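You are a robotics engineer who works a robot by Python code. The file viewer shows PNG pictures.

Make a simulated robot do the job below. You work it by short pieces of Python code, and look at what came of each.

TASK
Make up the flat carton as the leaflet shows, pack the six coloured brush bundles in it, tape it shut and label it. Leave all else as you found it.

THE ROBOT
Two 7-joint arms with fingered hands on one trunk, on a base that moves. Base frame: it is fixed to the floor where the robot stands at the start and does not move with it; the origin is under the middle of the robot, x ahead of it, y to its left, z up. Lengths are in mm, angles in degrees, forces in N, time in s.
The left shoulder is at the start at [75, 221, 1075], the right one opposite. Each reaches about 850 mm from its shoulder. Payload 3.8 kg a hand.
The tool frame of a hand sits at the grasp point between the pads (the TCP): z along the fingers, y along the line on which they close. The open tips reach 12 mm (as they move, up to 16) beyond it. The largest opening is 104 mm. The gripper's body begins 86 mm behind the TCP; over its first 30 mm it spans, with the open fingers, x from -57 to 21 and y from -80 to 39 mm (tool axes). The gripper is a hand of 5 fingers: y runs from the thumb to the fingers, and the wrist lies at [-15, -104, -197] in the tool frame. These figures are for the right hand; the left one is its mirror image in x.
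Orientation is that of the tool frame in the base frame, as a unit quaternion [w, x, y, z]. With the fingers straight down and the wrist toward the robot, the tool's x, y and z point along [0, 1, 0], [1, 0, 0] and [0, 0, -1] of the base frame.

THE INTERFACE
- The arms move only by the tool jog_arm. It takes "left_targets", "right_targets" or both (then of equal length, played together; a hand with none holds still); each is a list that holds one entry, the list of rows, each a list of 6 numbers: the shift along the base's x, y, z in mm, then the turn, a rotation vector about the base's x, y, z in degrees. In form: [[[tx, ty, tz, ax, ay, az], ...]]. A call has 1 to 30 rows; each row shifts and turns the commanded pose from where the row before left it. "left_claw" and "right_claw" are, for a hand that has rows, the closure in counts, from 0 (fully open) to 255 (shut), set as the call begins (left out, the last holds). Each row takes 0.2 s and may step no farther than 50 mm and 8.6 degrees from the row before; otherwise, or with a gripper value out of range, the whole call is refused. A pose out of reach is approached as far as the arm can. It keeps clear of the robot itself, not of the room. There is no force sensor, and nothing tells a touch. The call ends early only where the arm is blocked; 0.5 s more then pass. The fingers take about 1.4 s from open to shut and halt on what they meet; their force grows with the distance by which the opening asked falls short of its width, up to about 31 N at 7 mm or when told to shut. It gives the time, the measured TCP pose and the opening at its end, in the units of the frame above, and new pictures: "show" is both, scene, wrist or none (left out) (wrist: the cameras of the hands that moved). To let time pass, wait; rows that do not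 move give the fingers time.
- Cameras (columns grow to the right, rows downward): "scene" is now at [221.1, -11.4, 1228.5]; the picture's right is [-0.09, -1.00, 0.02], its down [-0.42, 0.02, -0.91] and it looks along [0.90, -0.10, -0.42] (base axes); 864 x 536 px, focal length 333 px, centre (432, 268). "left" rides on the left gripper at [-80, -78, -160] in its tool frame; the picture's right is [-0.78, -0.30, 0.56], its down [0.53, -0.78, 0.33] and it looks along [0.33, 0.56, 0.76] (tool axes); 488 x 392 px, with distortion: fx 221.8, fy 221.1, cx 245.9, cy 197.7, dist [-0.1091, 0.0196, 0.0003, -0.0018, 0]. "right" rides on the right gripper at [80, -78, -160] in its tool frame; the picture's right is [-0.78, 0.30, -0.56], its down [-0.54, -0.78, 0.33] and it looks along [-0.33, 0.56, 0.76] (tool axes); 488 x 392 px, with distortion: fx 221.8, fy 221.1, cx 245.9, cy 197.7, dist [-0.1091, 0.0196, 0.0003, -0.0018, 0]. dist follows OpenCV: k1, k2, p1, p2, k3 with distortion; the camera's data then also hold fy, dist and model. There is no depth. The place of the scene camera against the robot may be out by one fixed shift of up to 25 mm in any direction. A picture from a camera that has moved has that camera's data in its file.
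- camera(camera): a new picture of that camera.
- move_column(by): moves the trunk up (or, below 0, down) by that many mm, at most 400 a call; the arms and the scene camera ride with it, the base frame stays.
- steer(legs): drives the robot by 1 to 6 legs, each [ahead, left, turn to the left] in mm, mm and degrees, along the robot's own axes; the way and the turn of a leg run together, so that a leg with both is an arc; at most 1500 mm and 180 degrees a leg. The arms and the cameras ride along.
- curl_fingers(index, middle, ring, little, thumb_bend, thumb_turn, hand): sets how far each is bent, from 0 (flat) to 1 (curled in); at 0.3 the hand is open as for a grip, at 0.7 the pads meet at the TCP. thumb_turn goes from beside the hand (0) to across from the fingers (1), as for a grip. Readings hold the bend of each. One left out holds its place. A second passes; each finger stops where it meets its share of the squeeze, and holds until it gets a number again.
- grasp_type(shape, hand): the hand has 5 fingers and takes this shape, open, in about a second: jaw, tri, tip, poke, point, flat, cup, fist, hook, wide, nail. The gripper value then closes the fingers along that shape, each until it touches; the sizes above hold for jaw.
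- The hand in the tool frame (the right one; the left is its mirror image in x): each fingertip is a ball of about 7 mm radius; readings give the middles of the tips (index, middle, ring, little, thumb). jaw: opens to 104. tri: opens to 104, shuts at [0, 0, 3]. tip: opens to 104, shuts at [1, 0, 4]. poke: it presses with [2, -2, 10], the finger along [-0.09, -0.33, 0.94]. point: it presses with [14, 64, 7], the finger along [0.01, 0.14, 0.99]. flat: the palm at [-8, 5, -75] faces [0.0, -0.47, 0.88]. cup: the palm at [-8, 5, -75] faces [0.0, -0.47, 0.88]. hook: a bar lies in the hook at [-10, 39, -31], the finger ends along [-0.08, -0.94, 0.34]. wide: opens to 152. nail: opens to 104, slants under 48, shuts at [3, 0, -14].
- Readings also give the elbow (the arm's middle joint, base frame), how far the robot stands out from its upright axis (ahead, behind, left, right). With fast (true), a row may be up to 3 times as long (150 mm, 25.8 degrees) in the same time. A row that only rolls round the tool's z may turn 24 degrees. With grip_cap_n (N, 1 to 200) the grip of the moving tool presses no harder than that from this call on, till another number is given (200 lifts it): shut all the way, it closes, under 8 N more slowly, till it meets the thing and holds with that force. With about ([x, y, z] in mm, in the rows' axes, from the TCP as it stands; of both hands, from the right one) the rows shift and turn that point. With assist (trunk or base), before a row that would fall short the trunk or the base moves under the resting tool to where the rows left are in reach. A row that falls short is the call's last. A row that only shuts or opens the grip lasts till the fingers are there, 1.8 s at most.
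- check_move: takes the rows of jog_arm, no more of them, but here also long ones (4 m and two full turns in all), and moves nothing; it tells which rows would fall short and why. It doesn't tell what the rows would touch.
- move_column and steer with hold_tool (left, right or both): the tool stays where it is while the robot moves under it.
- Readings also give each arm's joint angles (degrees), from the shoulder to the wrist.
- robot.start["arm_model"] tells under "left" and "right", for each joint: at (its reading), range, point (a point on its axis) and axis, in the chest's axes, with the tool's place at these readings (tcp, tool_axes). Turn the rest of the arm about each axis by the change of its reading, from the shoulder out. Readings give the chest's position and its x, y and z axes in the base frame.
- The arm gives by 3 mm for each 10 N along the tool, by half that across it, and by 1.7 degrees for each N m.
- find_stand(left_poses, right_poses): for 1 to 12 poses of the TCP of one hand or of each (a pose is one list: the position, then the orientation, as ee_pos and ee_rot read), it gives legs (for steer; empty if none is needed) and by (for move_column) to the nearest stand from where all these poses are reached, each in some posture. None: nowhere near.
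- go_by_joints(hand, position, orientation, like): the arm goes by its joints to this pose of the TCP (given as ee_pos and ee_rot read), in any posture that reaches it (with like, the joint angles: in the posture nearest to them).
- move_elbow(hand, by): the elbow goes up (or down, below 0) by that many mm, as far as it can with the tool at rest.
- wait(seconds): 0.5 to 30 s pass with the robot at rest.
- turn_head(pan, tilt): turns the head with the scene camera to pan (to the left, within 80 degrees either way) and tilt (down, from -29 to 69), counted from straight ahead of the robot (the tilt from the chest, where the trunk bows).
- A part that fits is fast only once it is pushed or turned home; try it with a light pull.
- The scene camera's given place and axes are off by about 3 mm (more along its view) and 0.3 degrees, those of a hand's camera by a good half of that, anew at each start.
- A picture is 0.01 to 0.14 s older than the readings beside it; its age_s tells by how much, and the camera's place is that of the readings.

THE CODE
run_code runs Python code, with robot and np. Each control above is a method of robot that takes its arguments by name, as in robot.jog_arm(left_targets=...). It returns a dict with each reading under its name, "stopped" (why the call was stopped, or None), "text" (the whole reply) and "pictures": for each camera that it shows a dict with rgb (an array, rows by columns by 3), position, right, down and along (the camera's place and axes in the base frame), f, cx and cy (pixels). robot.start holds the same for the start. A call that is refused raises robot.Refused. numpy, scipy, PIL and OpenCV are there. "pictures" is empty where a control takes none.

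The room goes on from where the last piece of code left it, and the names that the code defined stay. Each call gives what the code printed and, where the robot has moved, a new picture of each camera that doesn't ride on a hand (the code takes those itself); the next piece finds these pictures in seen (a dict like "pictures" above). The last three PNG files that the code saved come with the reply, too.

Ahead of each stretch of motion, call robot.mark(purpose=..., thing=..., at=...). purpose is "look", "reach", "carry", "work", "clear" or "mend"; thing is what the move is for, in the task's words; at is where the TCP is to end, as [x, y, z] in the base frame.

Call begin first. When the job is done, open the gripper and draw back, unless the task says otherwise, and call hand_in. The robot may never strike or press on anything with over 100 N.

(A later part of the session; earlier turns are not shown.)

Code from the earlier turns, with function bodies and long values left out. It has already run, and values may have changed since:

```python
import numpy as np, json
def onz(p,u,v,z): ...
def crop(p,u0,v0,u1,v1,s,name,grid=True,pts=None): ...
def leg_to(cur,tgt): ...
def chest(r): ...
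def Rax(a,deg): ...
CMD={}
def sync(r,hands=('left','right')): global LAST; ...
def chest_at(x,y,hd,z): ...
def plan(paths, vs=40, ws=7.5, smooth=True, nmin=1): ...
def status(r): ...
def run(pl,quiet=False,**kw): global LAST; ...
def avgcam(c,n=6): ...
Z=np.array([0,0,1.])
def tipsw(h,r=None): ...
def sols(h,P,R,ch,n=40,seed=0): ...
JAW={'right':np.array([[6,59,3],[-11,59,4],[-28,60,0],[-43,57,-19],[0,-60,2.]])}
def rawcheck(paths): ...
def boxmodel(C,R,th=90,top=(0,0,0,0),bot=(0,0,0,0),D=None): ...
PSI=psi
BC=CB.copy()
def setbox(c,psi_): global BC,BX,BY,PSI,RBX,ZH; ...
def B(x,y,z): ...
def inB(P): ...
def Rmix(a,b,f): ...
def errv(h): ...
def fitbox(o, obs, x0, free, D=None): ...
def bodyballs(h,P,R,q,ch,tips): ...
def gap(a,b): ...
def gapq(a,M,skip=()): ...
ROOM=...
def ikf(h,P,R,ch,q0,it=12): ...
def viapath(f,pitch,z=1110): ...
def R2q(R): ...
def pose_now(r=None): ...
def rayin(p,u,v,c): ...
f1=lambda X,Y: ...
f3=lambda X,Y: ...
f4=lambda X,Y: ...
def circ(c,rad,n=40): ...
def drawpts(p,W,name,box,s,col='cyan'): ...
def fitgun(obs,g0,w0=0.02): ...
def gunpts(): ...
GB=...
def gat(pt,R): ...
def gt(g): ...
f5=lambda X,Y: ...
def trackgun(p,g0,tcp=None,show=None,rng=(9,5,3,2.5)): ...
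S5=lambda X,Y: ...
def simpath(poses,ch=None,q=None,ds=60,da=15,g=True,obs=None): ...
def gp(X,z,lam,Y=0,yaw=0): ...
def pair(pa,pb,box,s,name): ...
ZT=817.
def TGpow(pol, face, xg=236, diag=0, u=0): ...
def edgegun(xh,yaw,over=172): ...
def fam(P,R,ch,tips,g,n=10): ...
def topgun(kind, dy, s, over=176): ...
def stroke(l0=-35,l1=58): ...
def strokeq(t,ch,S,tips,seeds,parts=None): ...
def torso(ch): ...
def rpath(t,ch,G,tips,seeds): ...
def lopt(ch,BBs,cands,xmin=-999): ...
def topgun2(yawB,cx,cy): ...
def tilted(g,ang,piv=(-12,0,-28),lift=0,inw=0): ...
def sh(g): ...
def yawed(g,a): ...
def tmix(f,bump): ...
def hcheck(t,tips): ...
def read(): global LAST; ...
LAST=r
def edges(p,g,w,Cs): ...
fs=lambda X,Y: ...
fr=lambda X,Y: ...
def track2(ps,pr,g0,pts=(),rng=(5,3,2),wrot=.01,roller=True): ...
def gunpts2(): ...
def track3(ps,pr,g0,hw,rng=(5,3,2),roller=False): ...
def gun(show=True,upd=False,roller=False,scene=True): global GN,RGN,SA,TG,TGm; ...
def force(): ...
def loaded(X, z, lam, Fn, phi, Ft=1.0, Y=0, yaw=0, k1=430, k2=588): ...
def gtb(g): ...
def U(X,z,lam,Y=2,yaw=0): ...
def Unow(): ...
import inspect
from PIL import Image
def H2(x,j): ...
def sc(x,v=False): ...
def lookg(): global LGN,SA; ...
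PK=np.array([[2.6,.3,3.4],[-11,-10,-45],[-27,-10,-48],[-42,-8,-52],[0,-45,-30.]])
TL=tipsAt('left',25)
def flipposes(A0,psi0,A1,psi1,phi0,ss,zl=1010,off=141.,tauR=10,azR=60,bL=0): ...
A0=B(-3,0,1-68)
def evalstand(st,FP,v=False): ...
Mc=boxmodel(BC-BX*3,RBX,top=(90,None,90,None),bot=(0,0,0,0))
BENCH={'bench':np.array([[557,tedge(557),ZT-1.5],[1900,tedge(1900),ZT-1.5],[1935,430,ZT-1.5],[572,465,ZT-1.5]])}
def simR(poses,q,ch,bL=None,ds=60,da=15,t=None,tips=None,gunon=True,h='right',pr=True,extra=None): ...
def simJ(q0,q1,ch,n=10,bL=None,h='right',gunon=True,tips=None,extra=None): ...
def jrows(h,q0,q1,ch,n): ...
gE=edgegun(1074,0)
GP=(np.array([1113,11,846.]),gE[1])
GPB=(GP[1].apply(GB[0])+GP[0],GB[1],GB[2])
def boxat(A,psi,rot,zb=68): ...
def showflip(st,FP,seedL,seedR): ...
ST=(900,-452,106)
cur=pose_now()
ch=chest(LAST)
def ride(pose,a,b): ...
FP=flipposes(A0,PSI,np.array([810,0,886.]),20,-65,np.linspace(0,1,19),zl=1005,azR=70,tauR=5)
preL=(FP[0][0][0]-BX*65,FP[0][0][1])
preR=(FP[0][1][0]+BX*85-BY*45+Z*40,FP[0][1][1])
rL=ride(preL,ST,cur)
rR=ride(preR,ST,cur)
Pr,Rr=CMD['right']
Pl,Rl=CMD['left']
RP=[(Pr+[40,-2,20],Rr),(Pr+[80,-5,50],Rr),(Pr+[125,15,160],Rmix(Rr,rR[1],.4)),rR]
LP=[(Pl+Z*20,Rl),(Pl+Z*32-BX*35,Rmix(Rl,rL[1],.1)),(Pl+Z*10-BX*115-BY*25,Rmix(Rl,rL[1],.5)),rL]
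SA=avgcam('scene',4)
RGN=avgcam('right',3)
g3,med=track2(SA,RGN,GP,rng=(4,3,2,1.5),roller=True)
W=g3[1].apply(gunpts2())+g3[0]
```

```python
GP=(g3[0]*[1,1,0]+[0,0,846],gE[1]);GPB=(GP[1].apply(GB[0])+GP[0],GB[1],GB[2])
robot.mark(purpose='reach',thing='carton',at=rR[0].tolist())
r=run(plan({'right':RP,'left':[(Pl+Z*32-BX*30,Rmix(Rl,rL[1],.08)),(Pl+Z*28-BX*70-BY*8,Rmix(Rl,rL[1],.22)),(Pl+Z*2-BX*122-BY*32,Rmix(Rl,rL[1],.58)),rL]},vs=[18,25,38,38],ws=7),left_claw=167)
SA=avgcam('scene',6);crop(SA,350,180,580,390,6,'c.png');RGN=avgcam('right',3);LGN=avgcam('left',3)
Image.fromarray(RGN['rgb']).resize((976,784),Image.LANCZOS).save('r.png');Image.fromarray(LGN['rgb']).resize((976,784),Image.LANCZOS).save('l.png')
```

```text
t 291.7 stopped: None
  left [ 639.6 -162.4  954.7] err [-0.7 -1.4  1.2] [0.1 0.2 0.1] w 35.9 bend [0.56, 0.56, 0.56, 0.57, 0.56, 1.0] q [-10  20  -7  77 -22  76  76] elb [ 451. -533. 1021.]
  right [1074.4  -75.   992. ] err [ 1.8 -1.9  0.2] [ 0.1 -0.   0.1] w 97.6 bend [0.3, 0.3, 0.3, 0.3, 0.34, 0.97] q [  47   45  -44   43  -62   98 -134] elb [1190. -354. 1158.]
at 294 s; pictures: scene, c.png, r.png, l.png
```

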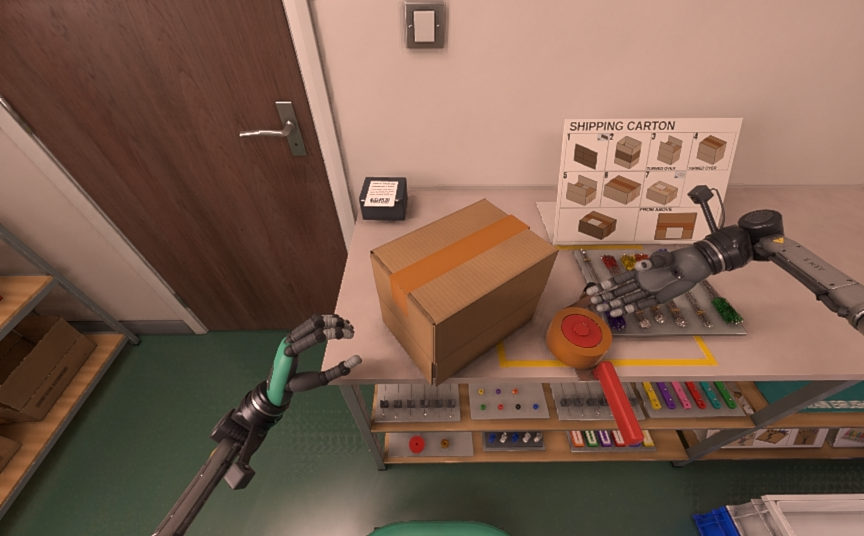

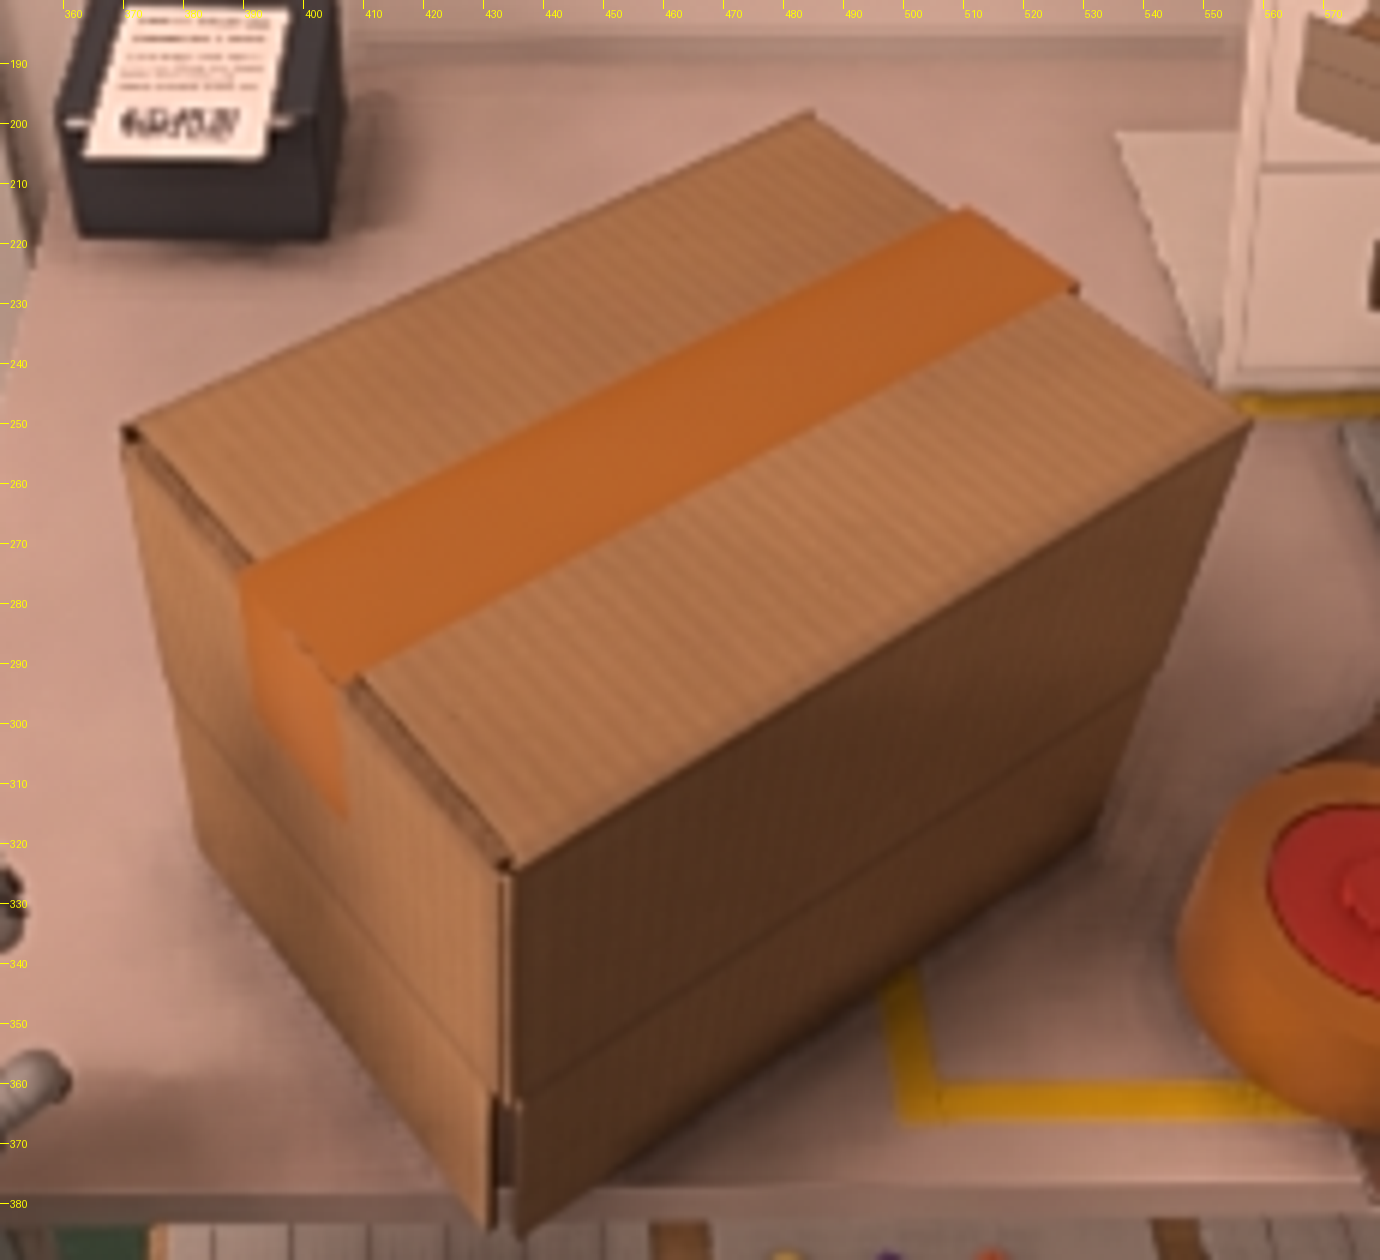

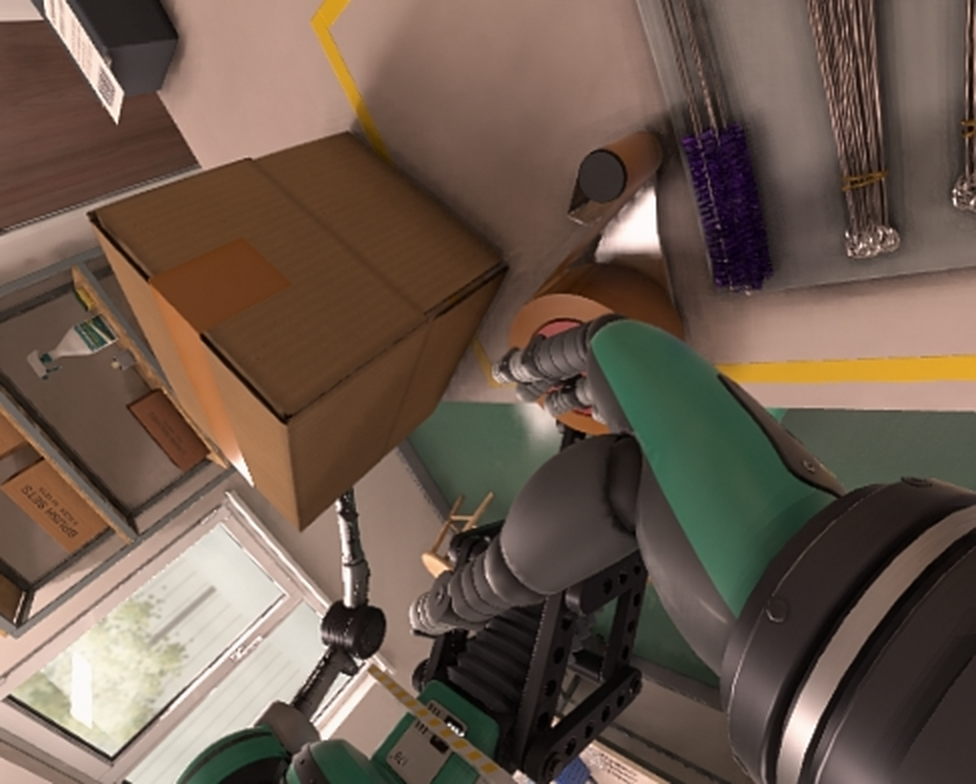

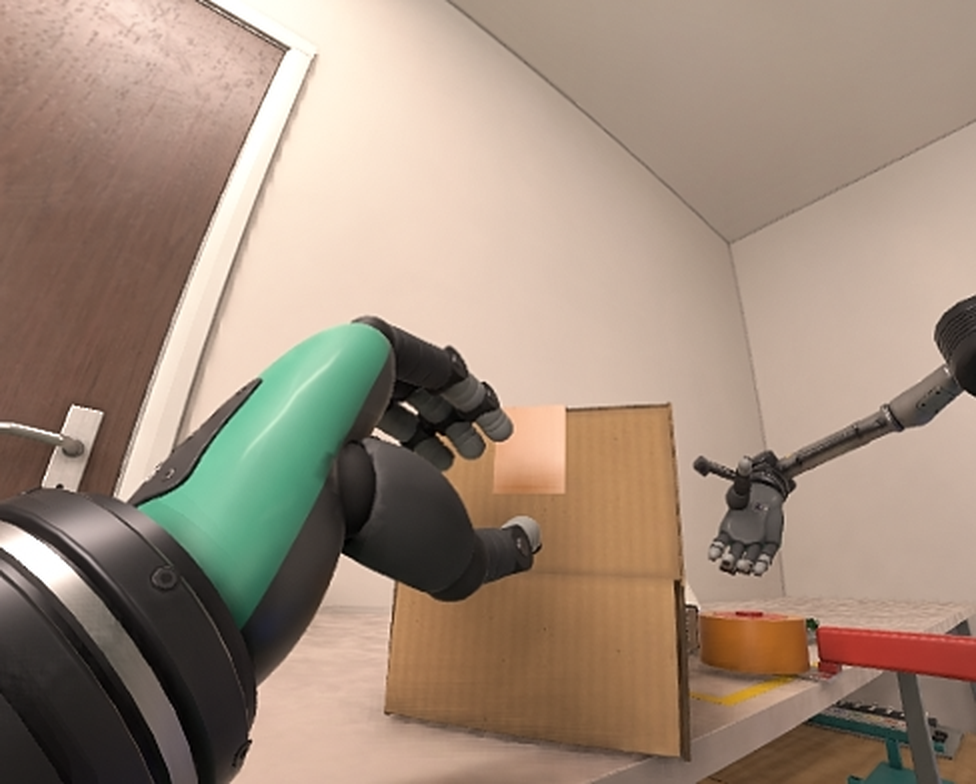

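```python
robot.mark(purpose='reach',thing='carton',at=preR[0].tolist())
r=robot.grasp_type(shape='poke',hand='right');LAST=r;print(r['right_fingertips'],r['right_bend'])
r=robot.steer(legs=[leg_to(pose_now(r),ST)]);sync(r);status(r);print(pose_now(r),r['chest position'])
SA=avgcam('scene',6);RGN=avgcam('right',3);LGN=avgcam('left',3)
crop(SA,320,170,600,400,5,'c.png')
crop(RGN,20,40,320,300,4,'r.png');crop(LGN,160,150,400,392,4,'l.png')
```

```text
[[2.0, 5.0, 4.6], [-9.1, -3.5, -44.9], [-25.0, -7.7, -51.3], [-38.6, -9.0, -56.6], [12.1, 1.1, -38.8]] [0.67, 0.91, 0.92, 0.92, 1.0, 0.92]
t 297.4 stopped: None
  left [ 655.5 -143.   955.6] err [0. 0. 0.] [0. 0. 0.] w 35.9 bend [0.56, 0.56, 0.56, 0.57, 0.56, 1.0] q [-10  20  -7  77 -21  76  76] elb [ 594. -553. 1022.]
  right [1043.3   73.5  995.8] err [0. 0. 0.] [0. 0. 0.] w 0.0 bend [0.71, 0.93, 0.95, 0.96, 1.0, 1.0] q [  47   45  -44   43  -62   98 -134] elb [1242. -156. 1158.]
[897.6, -452.1, 106.1] [902.5, -480.4, 1298.5]
at 297 s; pictures: scene, c.png, r.png, l.png
```

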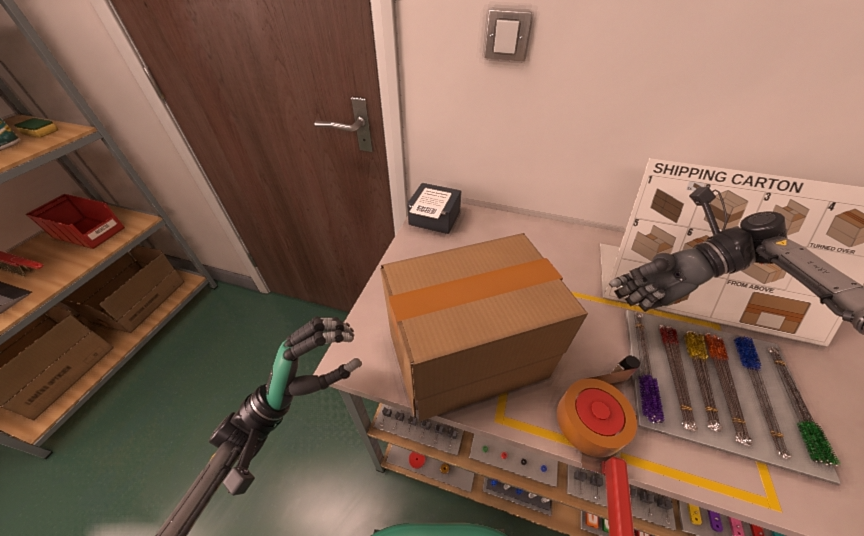

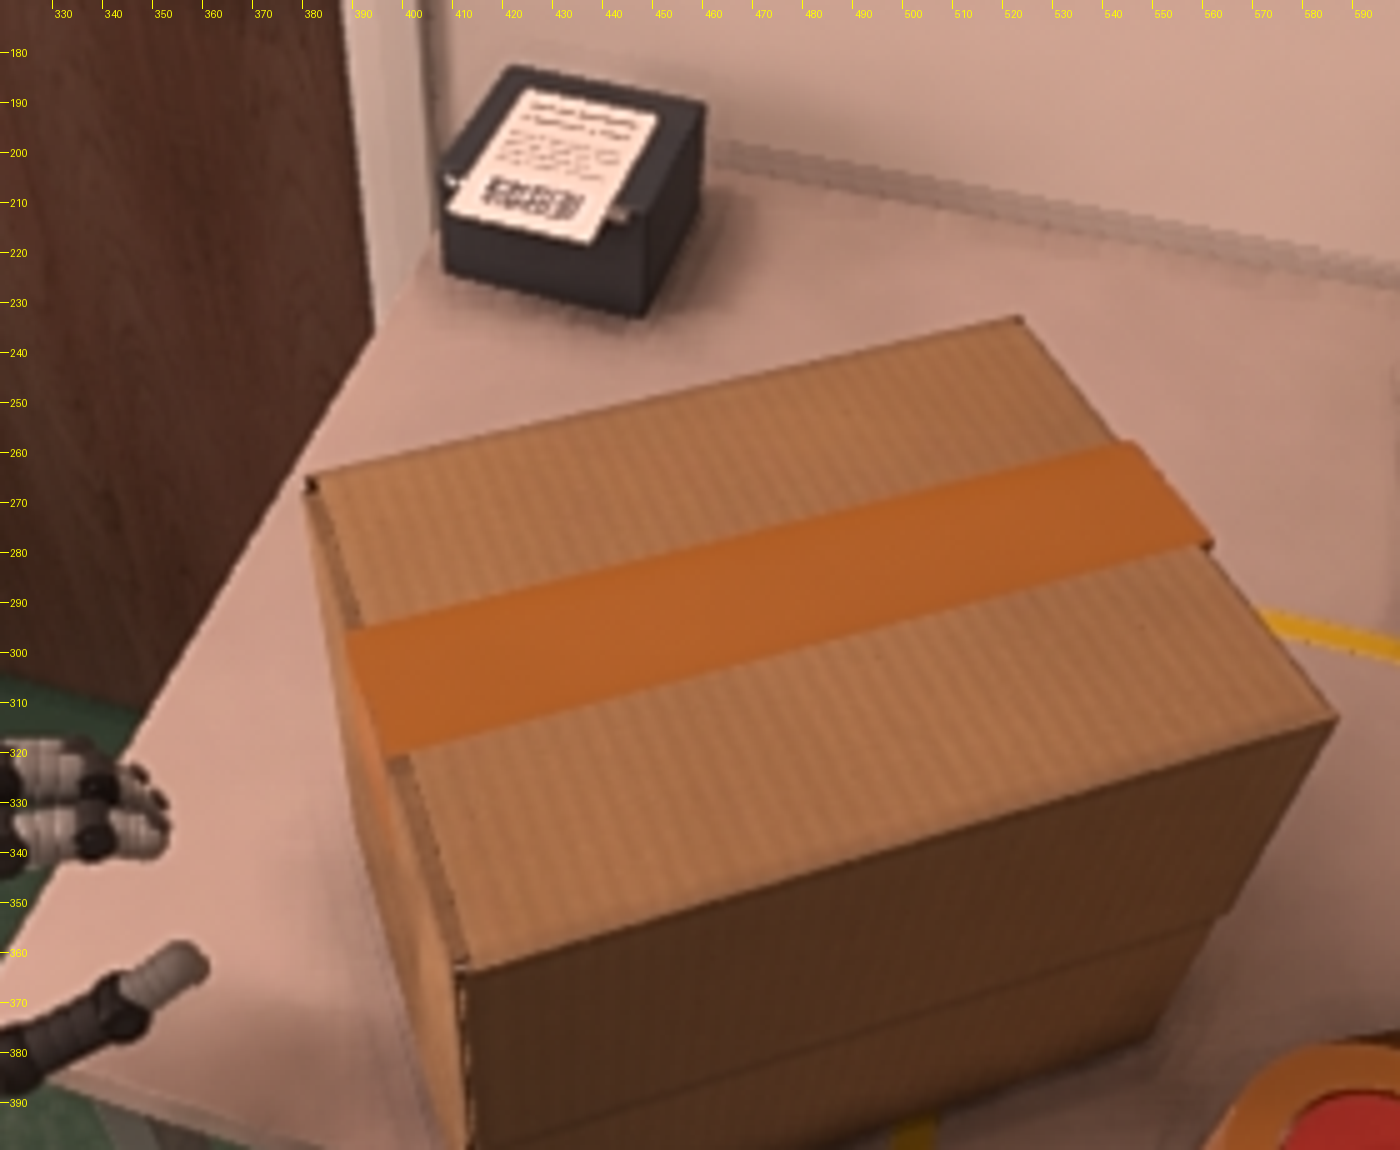

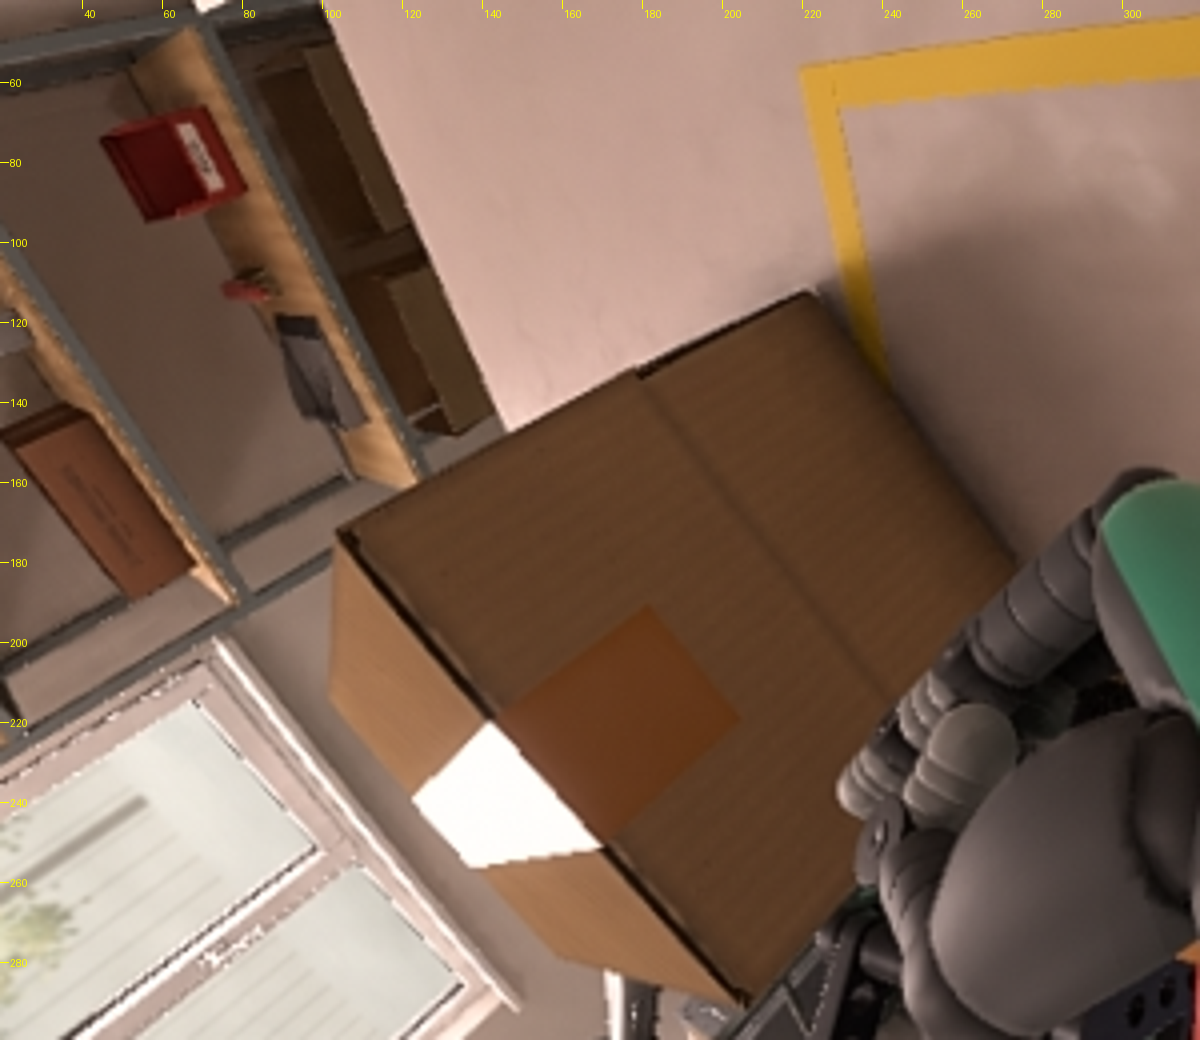

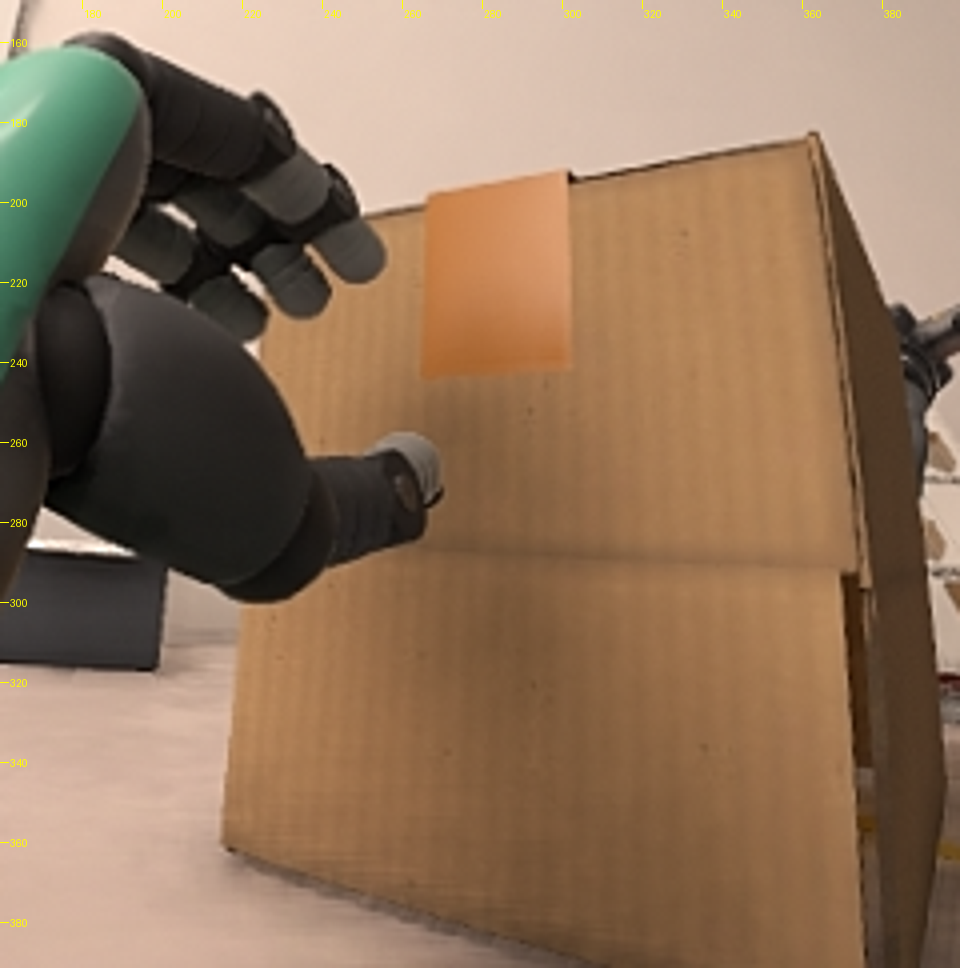

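```python
o={'scene':SA,'right':RGN,'left':LGN}
obs=[('w0',3,'scene',412,364),('t0',1,'scene',586,313.5),('w2',3,'scene',524,234.5),('w3',3,'scene',381.8,267),
 ('w2',3,'right',106,173.5),('w1',3,'right',205.3,288.5),('w2',0,'right',178.5,132.5),('b1',2,'right',220,112.5),
 ('w0',3,'left',362.5,184.5),('w0',0,'left',375,293),('b3',3,'left',215,361)]
x,M=fitbox(o,obs,[*BC,PSI,90,90,90,90,90,0,0,0,0],[0,1,2,3,4,10,12])
print(LAST['right_fingertips'],LAST['left_fingertips'])
W=np.vstack([np.array([Q[i]+(Q[(i+1)%4]-Q[i])*s for i in range(4) for s in np.linspace(0,1,9)]) for k,Q in M.items() if k[0]=='w'])
drawpts(SA,W,'c.png',(360,210,610,430),5);drawpts(RGN,W,'r.png',(60,80,320,310),4);drawpts(LGN,W,'l.png',(180,150,410,392),4)
```

```text
fit [825.7 -22.6 966.1  33.8  90.7  90.   90.   90.   90.    0.    2.4   0.   -1.2] res 2.9
[[2.3, 1.0, 3.2], [-9.1, -4.3, -47.0], [-25.6, -6.8, -54.8], [-37.0, -8.6, -60.1], [6.7, -2.9, -41.3]] [[-6.3, 24.9, 4.2], [11.1, 25.3, 3.7], [26.9, 26.0, -0.2], [42.3, 26.7, -12.0], [0.0, -25.9, 2.6]]
at 297 s; pictures: c.png, r.png, l.png
```

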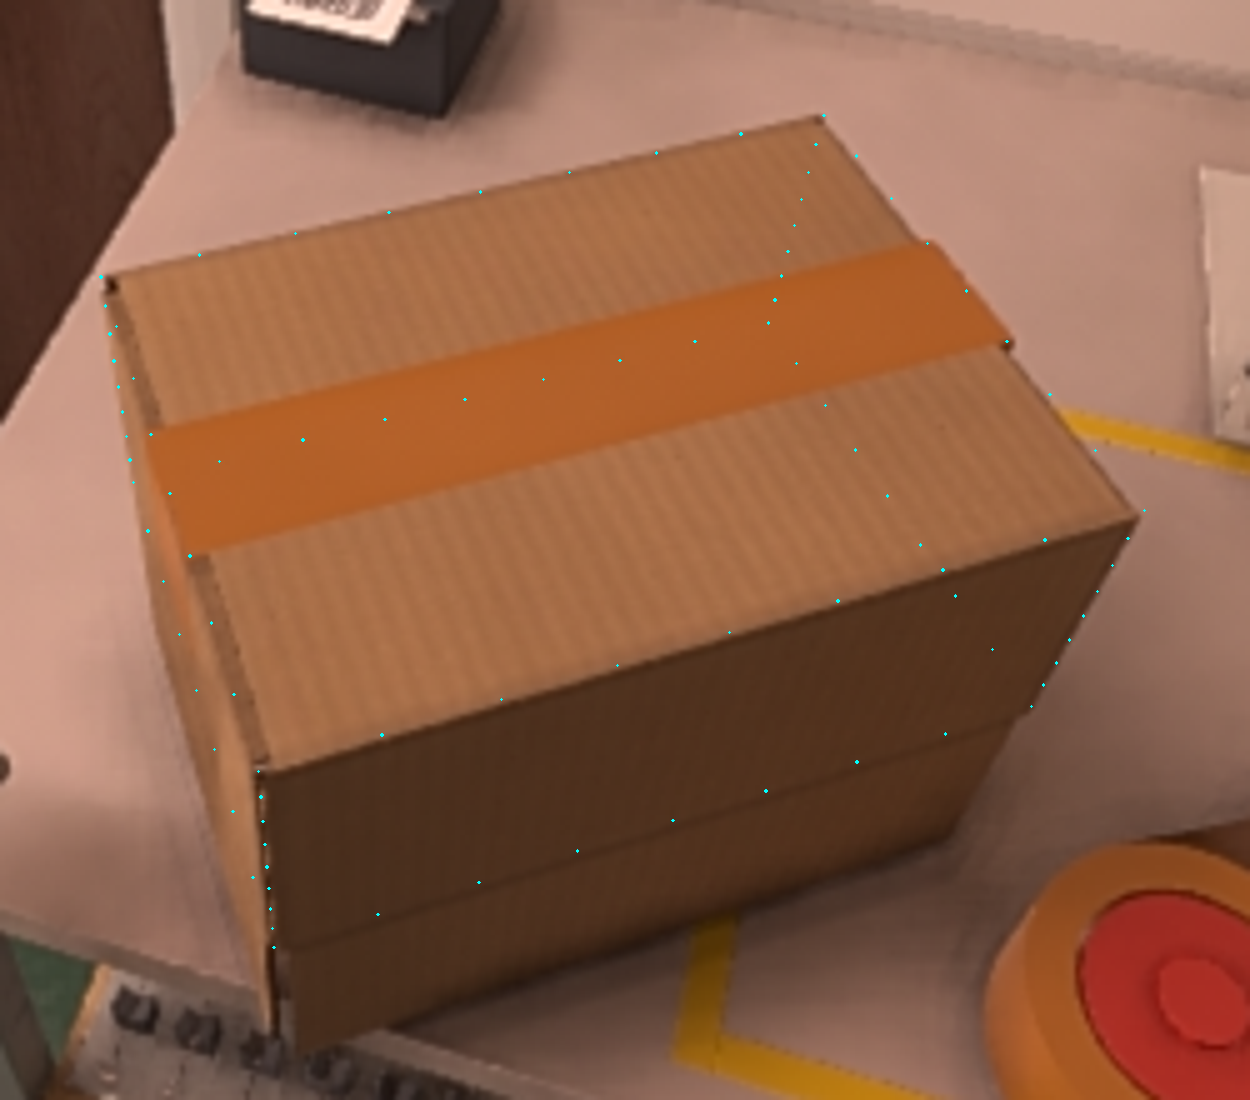

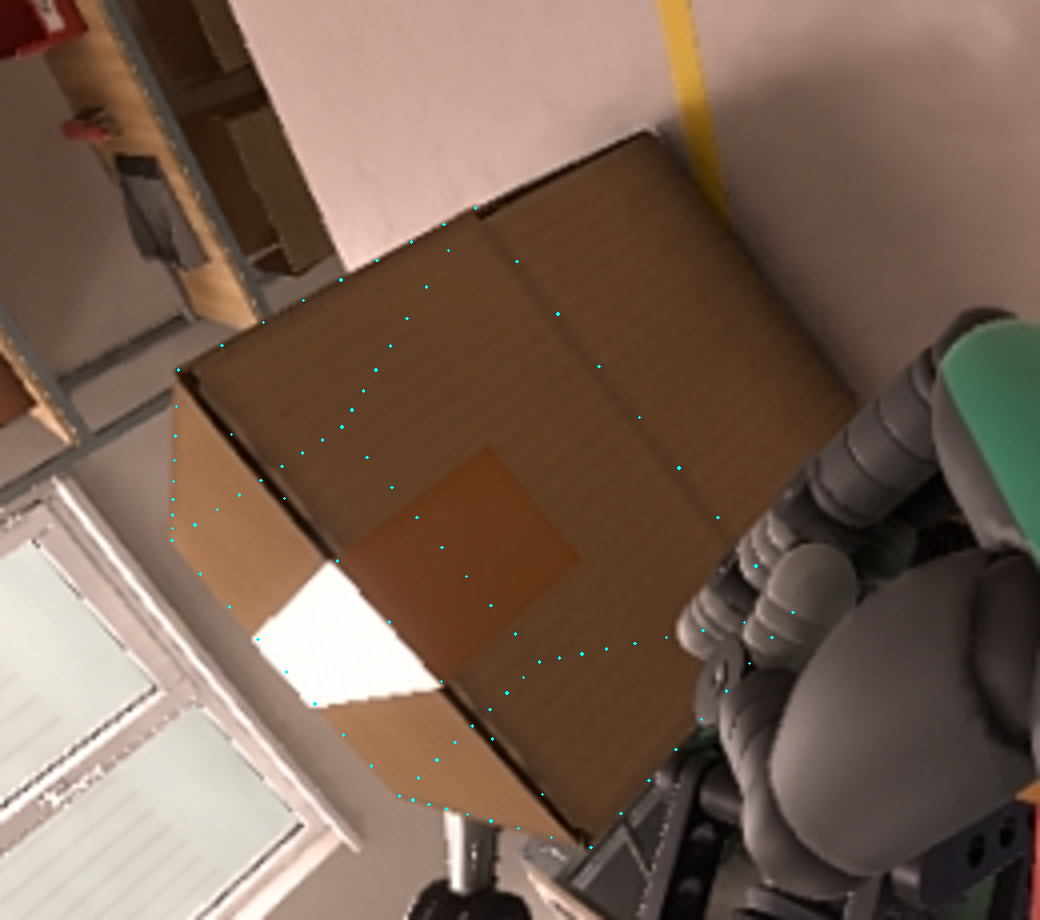

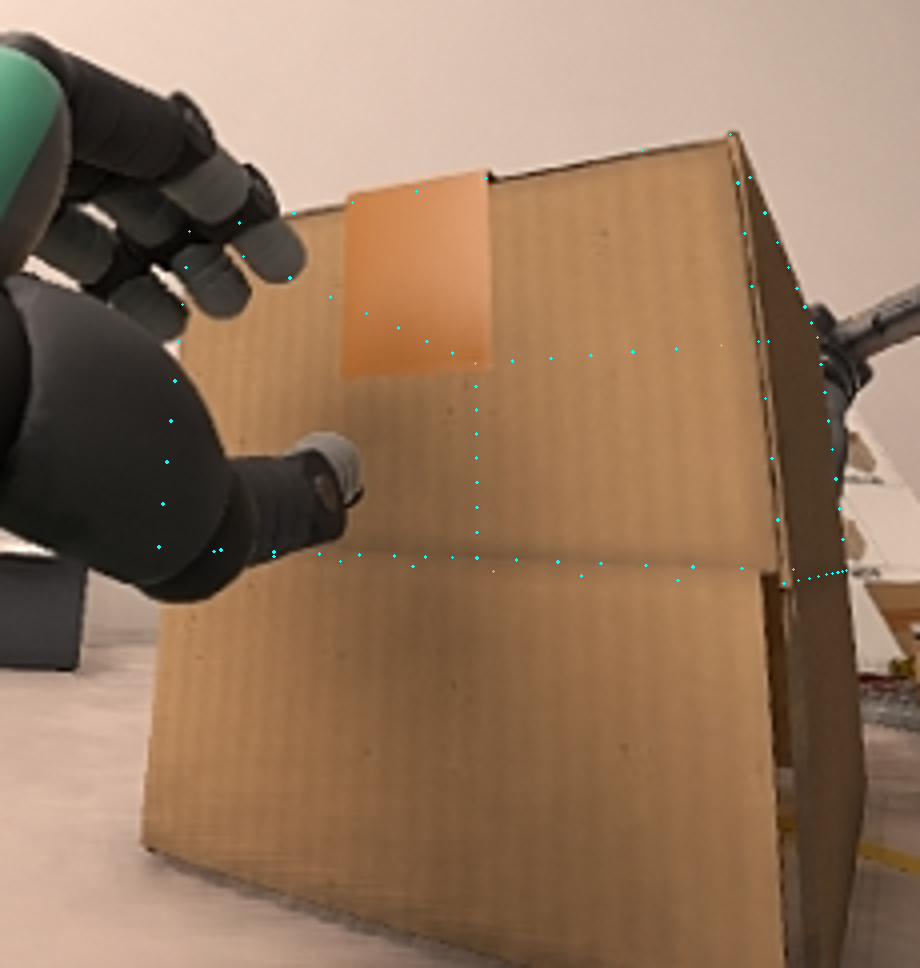

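```python
setbox([825.7,-22.6,965.5],33.8);Mc=boxmodel(BC,RBX,top=(90,None,90,None),bot=(0,0,0,0))
PK=np.array(LAST['right_fingertips']);TL=np.array(LAST['left_fingertips'])
A0=B(0,0,-65);A1=np.array([810,0,ZT+4.6+65+1]);print(A0,A1)
ss=np.linspace(0,1,28)
FP=flipposes(A0,PSI,A1,20,-65,ss,zl=1007,azR=70,tauR=5,off=137)
print(rawcheck({'left':[f[0] for f in FP],'right':[f[1] for f in FP]}))
F0=flipposes(A0,PSI,A1,20,-65,[0],azR=70,tauR=5,off=146)[0]
robot.mark(purpose='reach',thing='carton',at=F0[0][0].tolist())
r=run(plan({'left':[(F0[0][0]-BX*22,F0[0][1]),F0[0]],'right':[(F0[1][0]+BX*25-BY*5+Z*5,F0[1][1]),F0[1]]},vs=[30,12]))
print(inB(tipsw('left')),inB(tipsw('right'))[0])
```

```text
[825.7 -22.6 955.8] [810.    0.  887.6]
left hand would fall short: row 20, 21, 22, 23, 24, 25, 26, 27, 28 (row 20: joint 3, 7 at its end (1 is at the shoulder); short by 4.0 mm and 4.0 degrees; another posture of the arm reaches the last pose; with assist the robot looks for a place from which the rows are in reach)
t 298.9 stopped: None
  left [ 706.5 -102.5  955.9] err [ 4.3  3.9 -0.7] [-0.3  0.3  0.2] w 35.9 bend [0.56, 0.56, 0.56, 0.57, 0.56, 1.0] q [ -5  16 -12  76 -24  72  75] elb [ 608. -524. 1016.]
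  right [954.8  59.3 951.1] err [ 3.7  0.9 -4.5] [ 0.   0.1 -0. ] w 0.0 bend [0.71, 0.93, 0.95, 0.96, 1.0, 1.0] q [  42   40  -45   52  -64   86 -128] elb [1223. -168. 1130.]
[[-139.2    4.8  -39.7]
 [-139.8   20.7  -46.7]
 [-143.8   35.3  -52.7]
 [-155.7   49.5  -58.5]
 [-141.   -11.   -88.3]] [149.6  -1.4 -69.5]
at 299 s; pictures: scene
```

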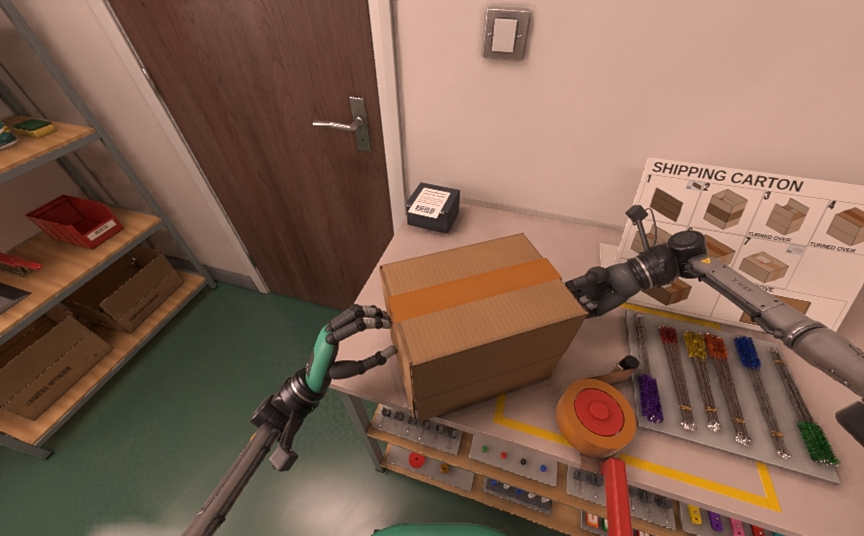

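```python
ch=chest(LAST);qL=np.array(LAST['left_joint angles']);qR=np.array(LAST['right_joint angles'])
def lq(FP,q,pr=True):
    o=[]
    for i,f in enumerate(FP):
        q,e=ikf('left',*f[0],ch,q,20);o.append(np.r_[q,e])
    o=np.array(o)
    if pr: print(o[::3].round().astype(int))
    return o
lq(FP,qL)
for dz in(40,80,120):
    S=sols('left',*FP[0][0],ch,30);S=S[(S[:,5]>0)&(abs(S[:,0])<80)];j=abs(S[:,-1]-1016-dz).argmin();print(dz,S[j].round());lq(FP,S[j,:7])
```

```text
[[  -5   16  -12   75  -24   72   75    0]
 [  -9   19  -12   88  -23   61   83    0]
 [ -14   25  -14   98  -19   42  102    0]
 [ -14   36  -19  107  -14   23  122    0]
 [  -5   53  -30  114   -4    7  144    0]
 [  31   68  -68  114   11    2  166    0]
 [  98   56 -142  108   49   15  168    0]
 [  97   53 -142  109   68    9  168   54]
 [  55   50  -82   78  133  -59  103    0]
 [  53   43  -83   66  136  -65  101    0]]
40 [   9.   37.  -48.   75.   15.   70.   52.  515. -494. 1056.]
[[   9   37  -48   75   15   70   52    0]
 [   6   43  -46   88   20   61   56    0]
 [   3   49  -45   98   31   45   67    0]
 [   2   55  -44  107   43   28   78    0]
 [   5   61  -44  114   55   11   91    0]
 [  38   69  -76  114   62    3  116    0]
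 [  86   63 -127  111   59    6  152   16]
 [  40   58  -65   96  116  -44   98    0]
 [  46   48  -68   78  123  -64  107    0]
 [  45   41  -69   66  125  -69  105    0]]
80 [  32.   45.  -87.   75.   44.   79.   36.  472. -435. 1102.]
[[  32   45  -87   75   44   79   36    0]
 [  34   52  -86   88   48   71   39    0]
 [  34   57  -87   98   60   58   50    0]
 [  36   63  -87  107   72   43   62    0]
 [  41   68  -86  114   83   25   73    0]
 [  50   70  -89  114   79    6  102    0]
 [  88   62 -129  111   63    7  149   16]
 [  63   60  -95   96  135  -35   88    0]
 [  65   50  -97   78  143  -56   98    0]
 [  61   43  -97   66  147  -62   96    0]]
120 [  37.   44.  -94.   75.   49.   81.   34.  469. -423. 1110.]
[[  37   44  -94   75   49   81   34    0]
 [  39   52  -94   88   52   73   37    0]
 [  40   57  -94   98   64   61   49    0]
 [  43   63  -95  107   75   46   60    0]
 [  48   68  -94  114   86   27   73    0]
 [  55   70  -95  114   83    8   99    0]
 [  88   62 -130  111   64    7  148   16]
 [  32   55  -54   96  110  -49  100    0]
 [  39   46  -57   78  116  -68  109    0]
 [  40   39  -59   66  118  -73  107    0]]
at 299 s; pictures: none, as the robot has not moved
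```

```python
src=inspect.getsource(flipposes).replace('rot=180*','rot=-180*');exec(src)
for psi1,A1 in((20,np.array([810,0,887.6])),(25,np.array([815,0,887.6]))):
    FP=flipposes(A0,PSI,A1,psi1,-65,ss,zl=1007,azR=70,tauR=5,off=137)
    print(rawcheck({'left':[f[0] for f in FP],'right':[f[1] for f in FP]}))
showflip((897.6,-452.1,106.1,1298),FP[::2]+FP[-1:],qL,qR)
```

```text
every row is in reach
every row is in reach
rot   0 low 2 gun 42| [ -5  16 -12  76 -24  72  74] 0 (47, 'cuff') (12, 'f3') t99 g280| [  40   42  -44   58  -63   83 -126] 0 (85, 'cuff') (41, 'th') t241 g88|
rot   0 low 29 gun 43| [ -7  18 -12  83 -24  68  77] 0 (60, 'wrist') (12, 'f3') t106 g289| [  40   44  -43   64  -62   83 -121] 0 (102, 'cam') (41, 'th') t251 g105|
rot -14 low 27 gun 73| [ -2  18 -11  80 -27  76  70] 0 (51, 'wrist') (12, 'f3') t112 g299| [  39   46  -42   67  -61   82 -119] 0 (110, 'cam') (41, 'th') t257 g117|
rot -30 low 20 gun 93| [  5  18 -12  73 -31  87  59] 0 (45, 'wrist') (12, 'f3') t111 g305| [  39   47  -42   68  -61   81 -118] 0 (112, 'cam') (41, 'th') t259 g118|
rot -46 low 25 gun 101| [ 11  18 -12  67 -36  95  49] 0 (58, 'wrist') (12, 'f3') t116 g311| [  38   48  -42   70  -61   80 -117] 0 (113, 'cam') (41, 'th') t260 g119|
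rot -62 low 42 gun 94| [ 17  18 -13  64 -42 102  37] 0 (53, 'cam') (12, 'f3') t125 g315| [  38   48  -42   71  -61   79 -116] 0 (114, 'cam') (41, 'th') t261 g120|
rot -78 low 71 gun 82| [ 21  19 -15  62 -48 107  25] 0 (47, 'cam') (12, 'f3') t135 g314| [  37   49  -41   72  -61   78 -116] 0 (116, 'cam') (41, 'th') t262 g120|
rot -93 low 90 gun 87| [ 24  20 -16  62 -55 110  13] 0 (56, 'cam') (12, 'f3') t145 g311| [  37   49  -41   72  -61   77 -115] 0 (115, 'cam') (41, 'th') t262 g118|
rot -109 low 63 gun 103| [ 28  24 -22  62 -59 108  -3] 0 (63, 'cam') (12, 'f3') t163 g304| [  36   48  -41   71  -61   76 -117] 0 (110, 'cam') (41, 'th') t258 g108|
rot -125 low 44 gun 109| [ 28  25 -23  65 -67 106 -17] 0 (77, 'cam') (12, 'f3') t169 g300| [  35   47  -41   69  -61   75 -118] 0 (104, 'cam') (41, 'th') t254 g97|
rot -141 low 34 gun 94| [ 27  27 -24  69 -74 102 -29] 0 (93, 'cam') (12, 'f3') t173 g298| [  34   47  -42   68  -61   74 -119] 0 (99, 'cam') (41, 'th') t250 g88|
rot -157 low 32 gun 63| [ 24  29 -23  75 -80  96 -41] 0 (86, 'f0') (12, 'f3') t175 g296| [  33   46  -42   66  -61   73 -121] 0 (88, 'f2') (41, 'th') t245 g80|
rot -173 low 31 gun 43| [ 20  30 -23  80 -87  88 -53] 0 (59, 'f0') (12, 'f3') t175 g292| [  33   43  -42   62  -62   73 -123] 0 (68, 'f2') (41, 'th') t237 g68|
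rot -180 low 14 gun 48| [ 18  30 -23  79 -90  83 -61] 0 (31, 'f0') (12, 'f3') t169 g288| [  34   40  -43   56  -62   74 -128] 0 (40, 'f2') (41, 'th') t226 g55|
rot -180 low 0 gun 49| [ 18  29 -24  76 -90  82 -63] 0 (17, 'f0') (12, 'f3') t166 g287| [  34   38  -43   52  -62   74 -130] 0 (27, 'f2') (41, 'th') t220 g47|
at 299 s; pictures: scene
```

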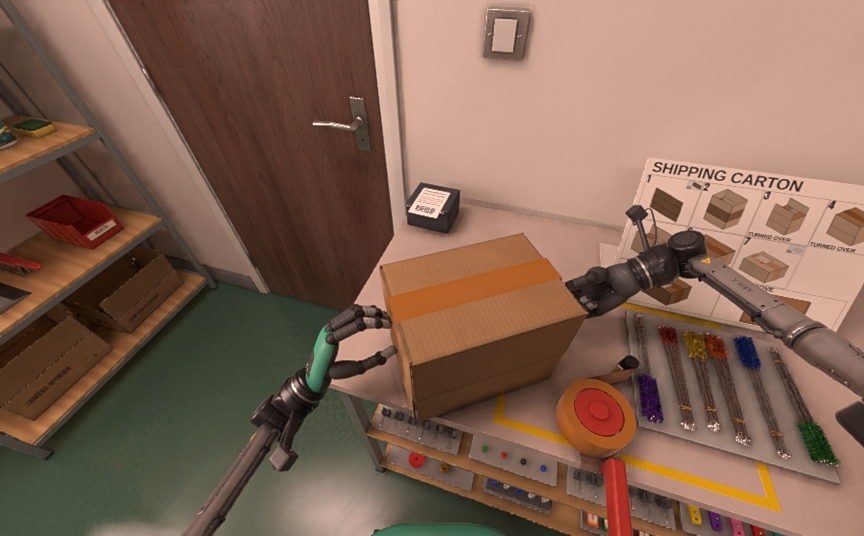

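```python
print(pose_now())
for h in('left','right'): CMD[h]=(CMD[h][0]+errv(h),CMD[h][1])
F1=flipposes(A0,PSI,A1,25,-65,[0],azR=70,tauR=5,off=141)[0]
F2=flipposes(A0,PSI,A1,25,-65,[0],azR=70,tauR=5,off=136)[0]
robot.mark(purpose='reach',thing='carton',at=F2[0][0].tolist())
r=run(plan({'left':[F1[0],F2[0]],'right':[F1[1],F2[1]]},vs=[5,2.5],smooth=False))
print(inB(tipsw('left')),inB(tipsw('right'))[0]);print(errv('left')@BX,errv('right')@BX)
```

```text
[897.7, -452.1, 106.0]
t 300.2 stopped: None
  left [ 704.9 -103.2  957. ] err [-5.6 -2.4  0.4] [-0.  -0.   0.5] w 36.2 bend [0.57, 0.57, 0.56, 0.57, 0.56, 1.0] q [ -5  16 -12  76 -24  72  74] elb [ 609. -523. 1017.]
  right [947.3  57.7 956.6] err [4.5 4.8 1. ] [-0.1 -0.1 -0.4] w 0.0 bend [0.71, 0.93, 0.95, 0.96, 1.0, 1.0] q [  41   40  -44   56  -64   84 -126] elb [1227. -169. 1129.]
[[-141.1    5.1  -38.5]
 [-141.7   21.   -45.5]
 [-145.7   35.6  -51.6]
 [-157.7   49.7  -57.4]
 [-142.5  -10.7  -87.2]] [142.2   2.2 -62.1]
-5.945350497663466 6.4432706117914815
at 300 s; pictures: scene
```

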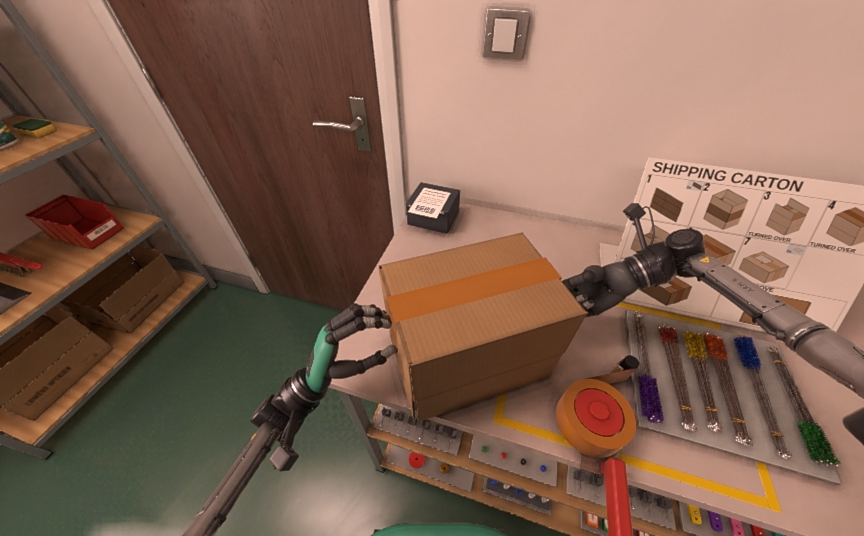

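```python
ss=np.linspace(0,1,37)
FP=flipposes(A0,PSI,A1,25,-65,ss,zl=1007,azR=70,tauR=5,off=136.5)
robot.mark(purpose='work',thing='turn the carton over',at=FP[-1][0][0].tolist())
k=12
r=run({'left':[f[0] for f in FP[1:k+1]],'right':[f[1] for f in FP[1:k+1]]})
SA=avgcam('scene',3);M=boxat(*FP[k][2:],zb=66);print(FP[k][2:])
def wire(M,n=7): return np.vstack([np.array([Q[i]+(Q[(i+1)%4]-Q[i])*s for i in range(4) for s in np.linspace(0,1,n)]) for k_,Q in M.items()])
drawpts(SA,wire(M),'c.png',(300,170,660,430),3.5);print(errv('left')@BX,errv('right')@BX)
```

```text
t 303.1 stopped: None
  left [ 698.1  -89.1 1002.2] err [-4.2 -2.1 -1.1] [-0.4  0.1  0.2] w 36.7 bend [0.56, 0.56, 0.56, 0.57, 0.56, 1.0] q [ 14  19 -13  65 -38  99  43] elb [ 574. -433. 1031.]
  right [ 945.    58.9 1002.9] err [ 1.7  4.2 -0.5] [-0.3  0.1 -0.4] w 0.0 bend [0.71, 0.93, 0.95, 0.96, 1.0, 1.0] q [  39   47  -42   68  -61   81 -117] elb [1254. -182. 1137.]
(array([ 821.9,  -14.6, 1003.5]), np.float64(30.68333333333333), np.float64(-54.285714285714285))
-4.695073528192673 3.7335510409622765
at 303 s; pictures: scene, c.png
```

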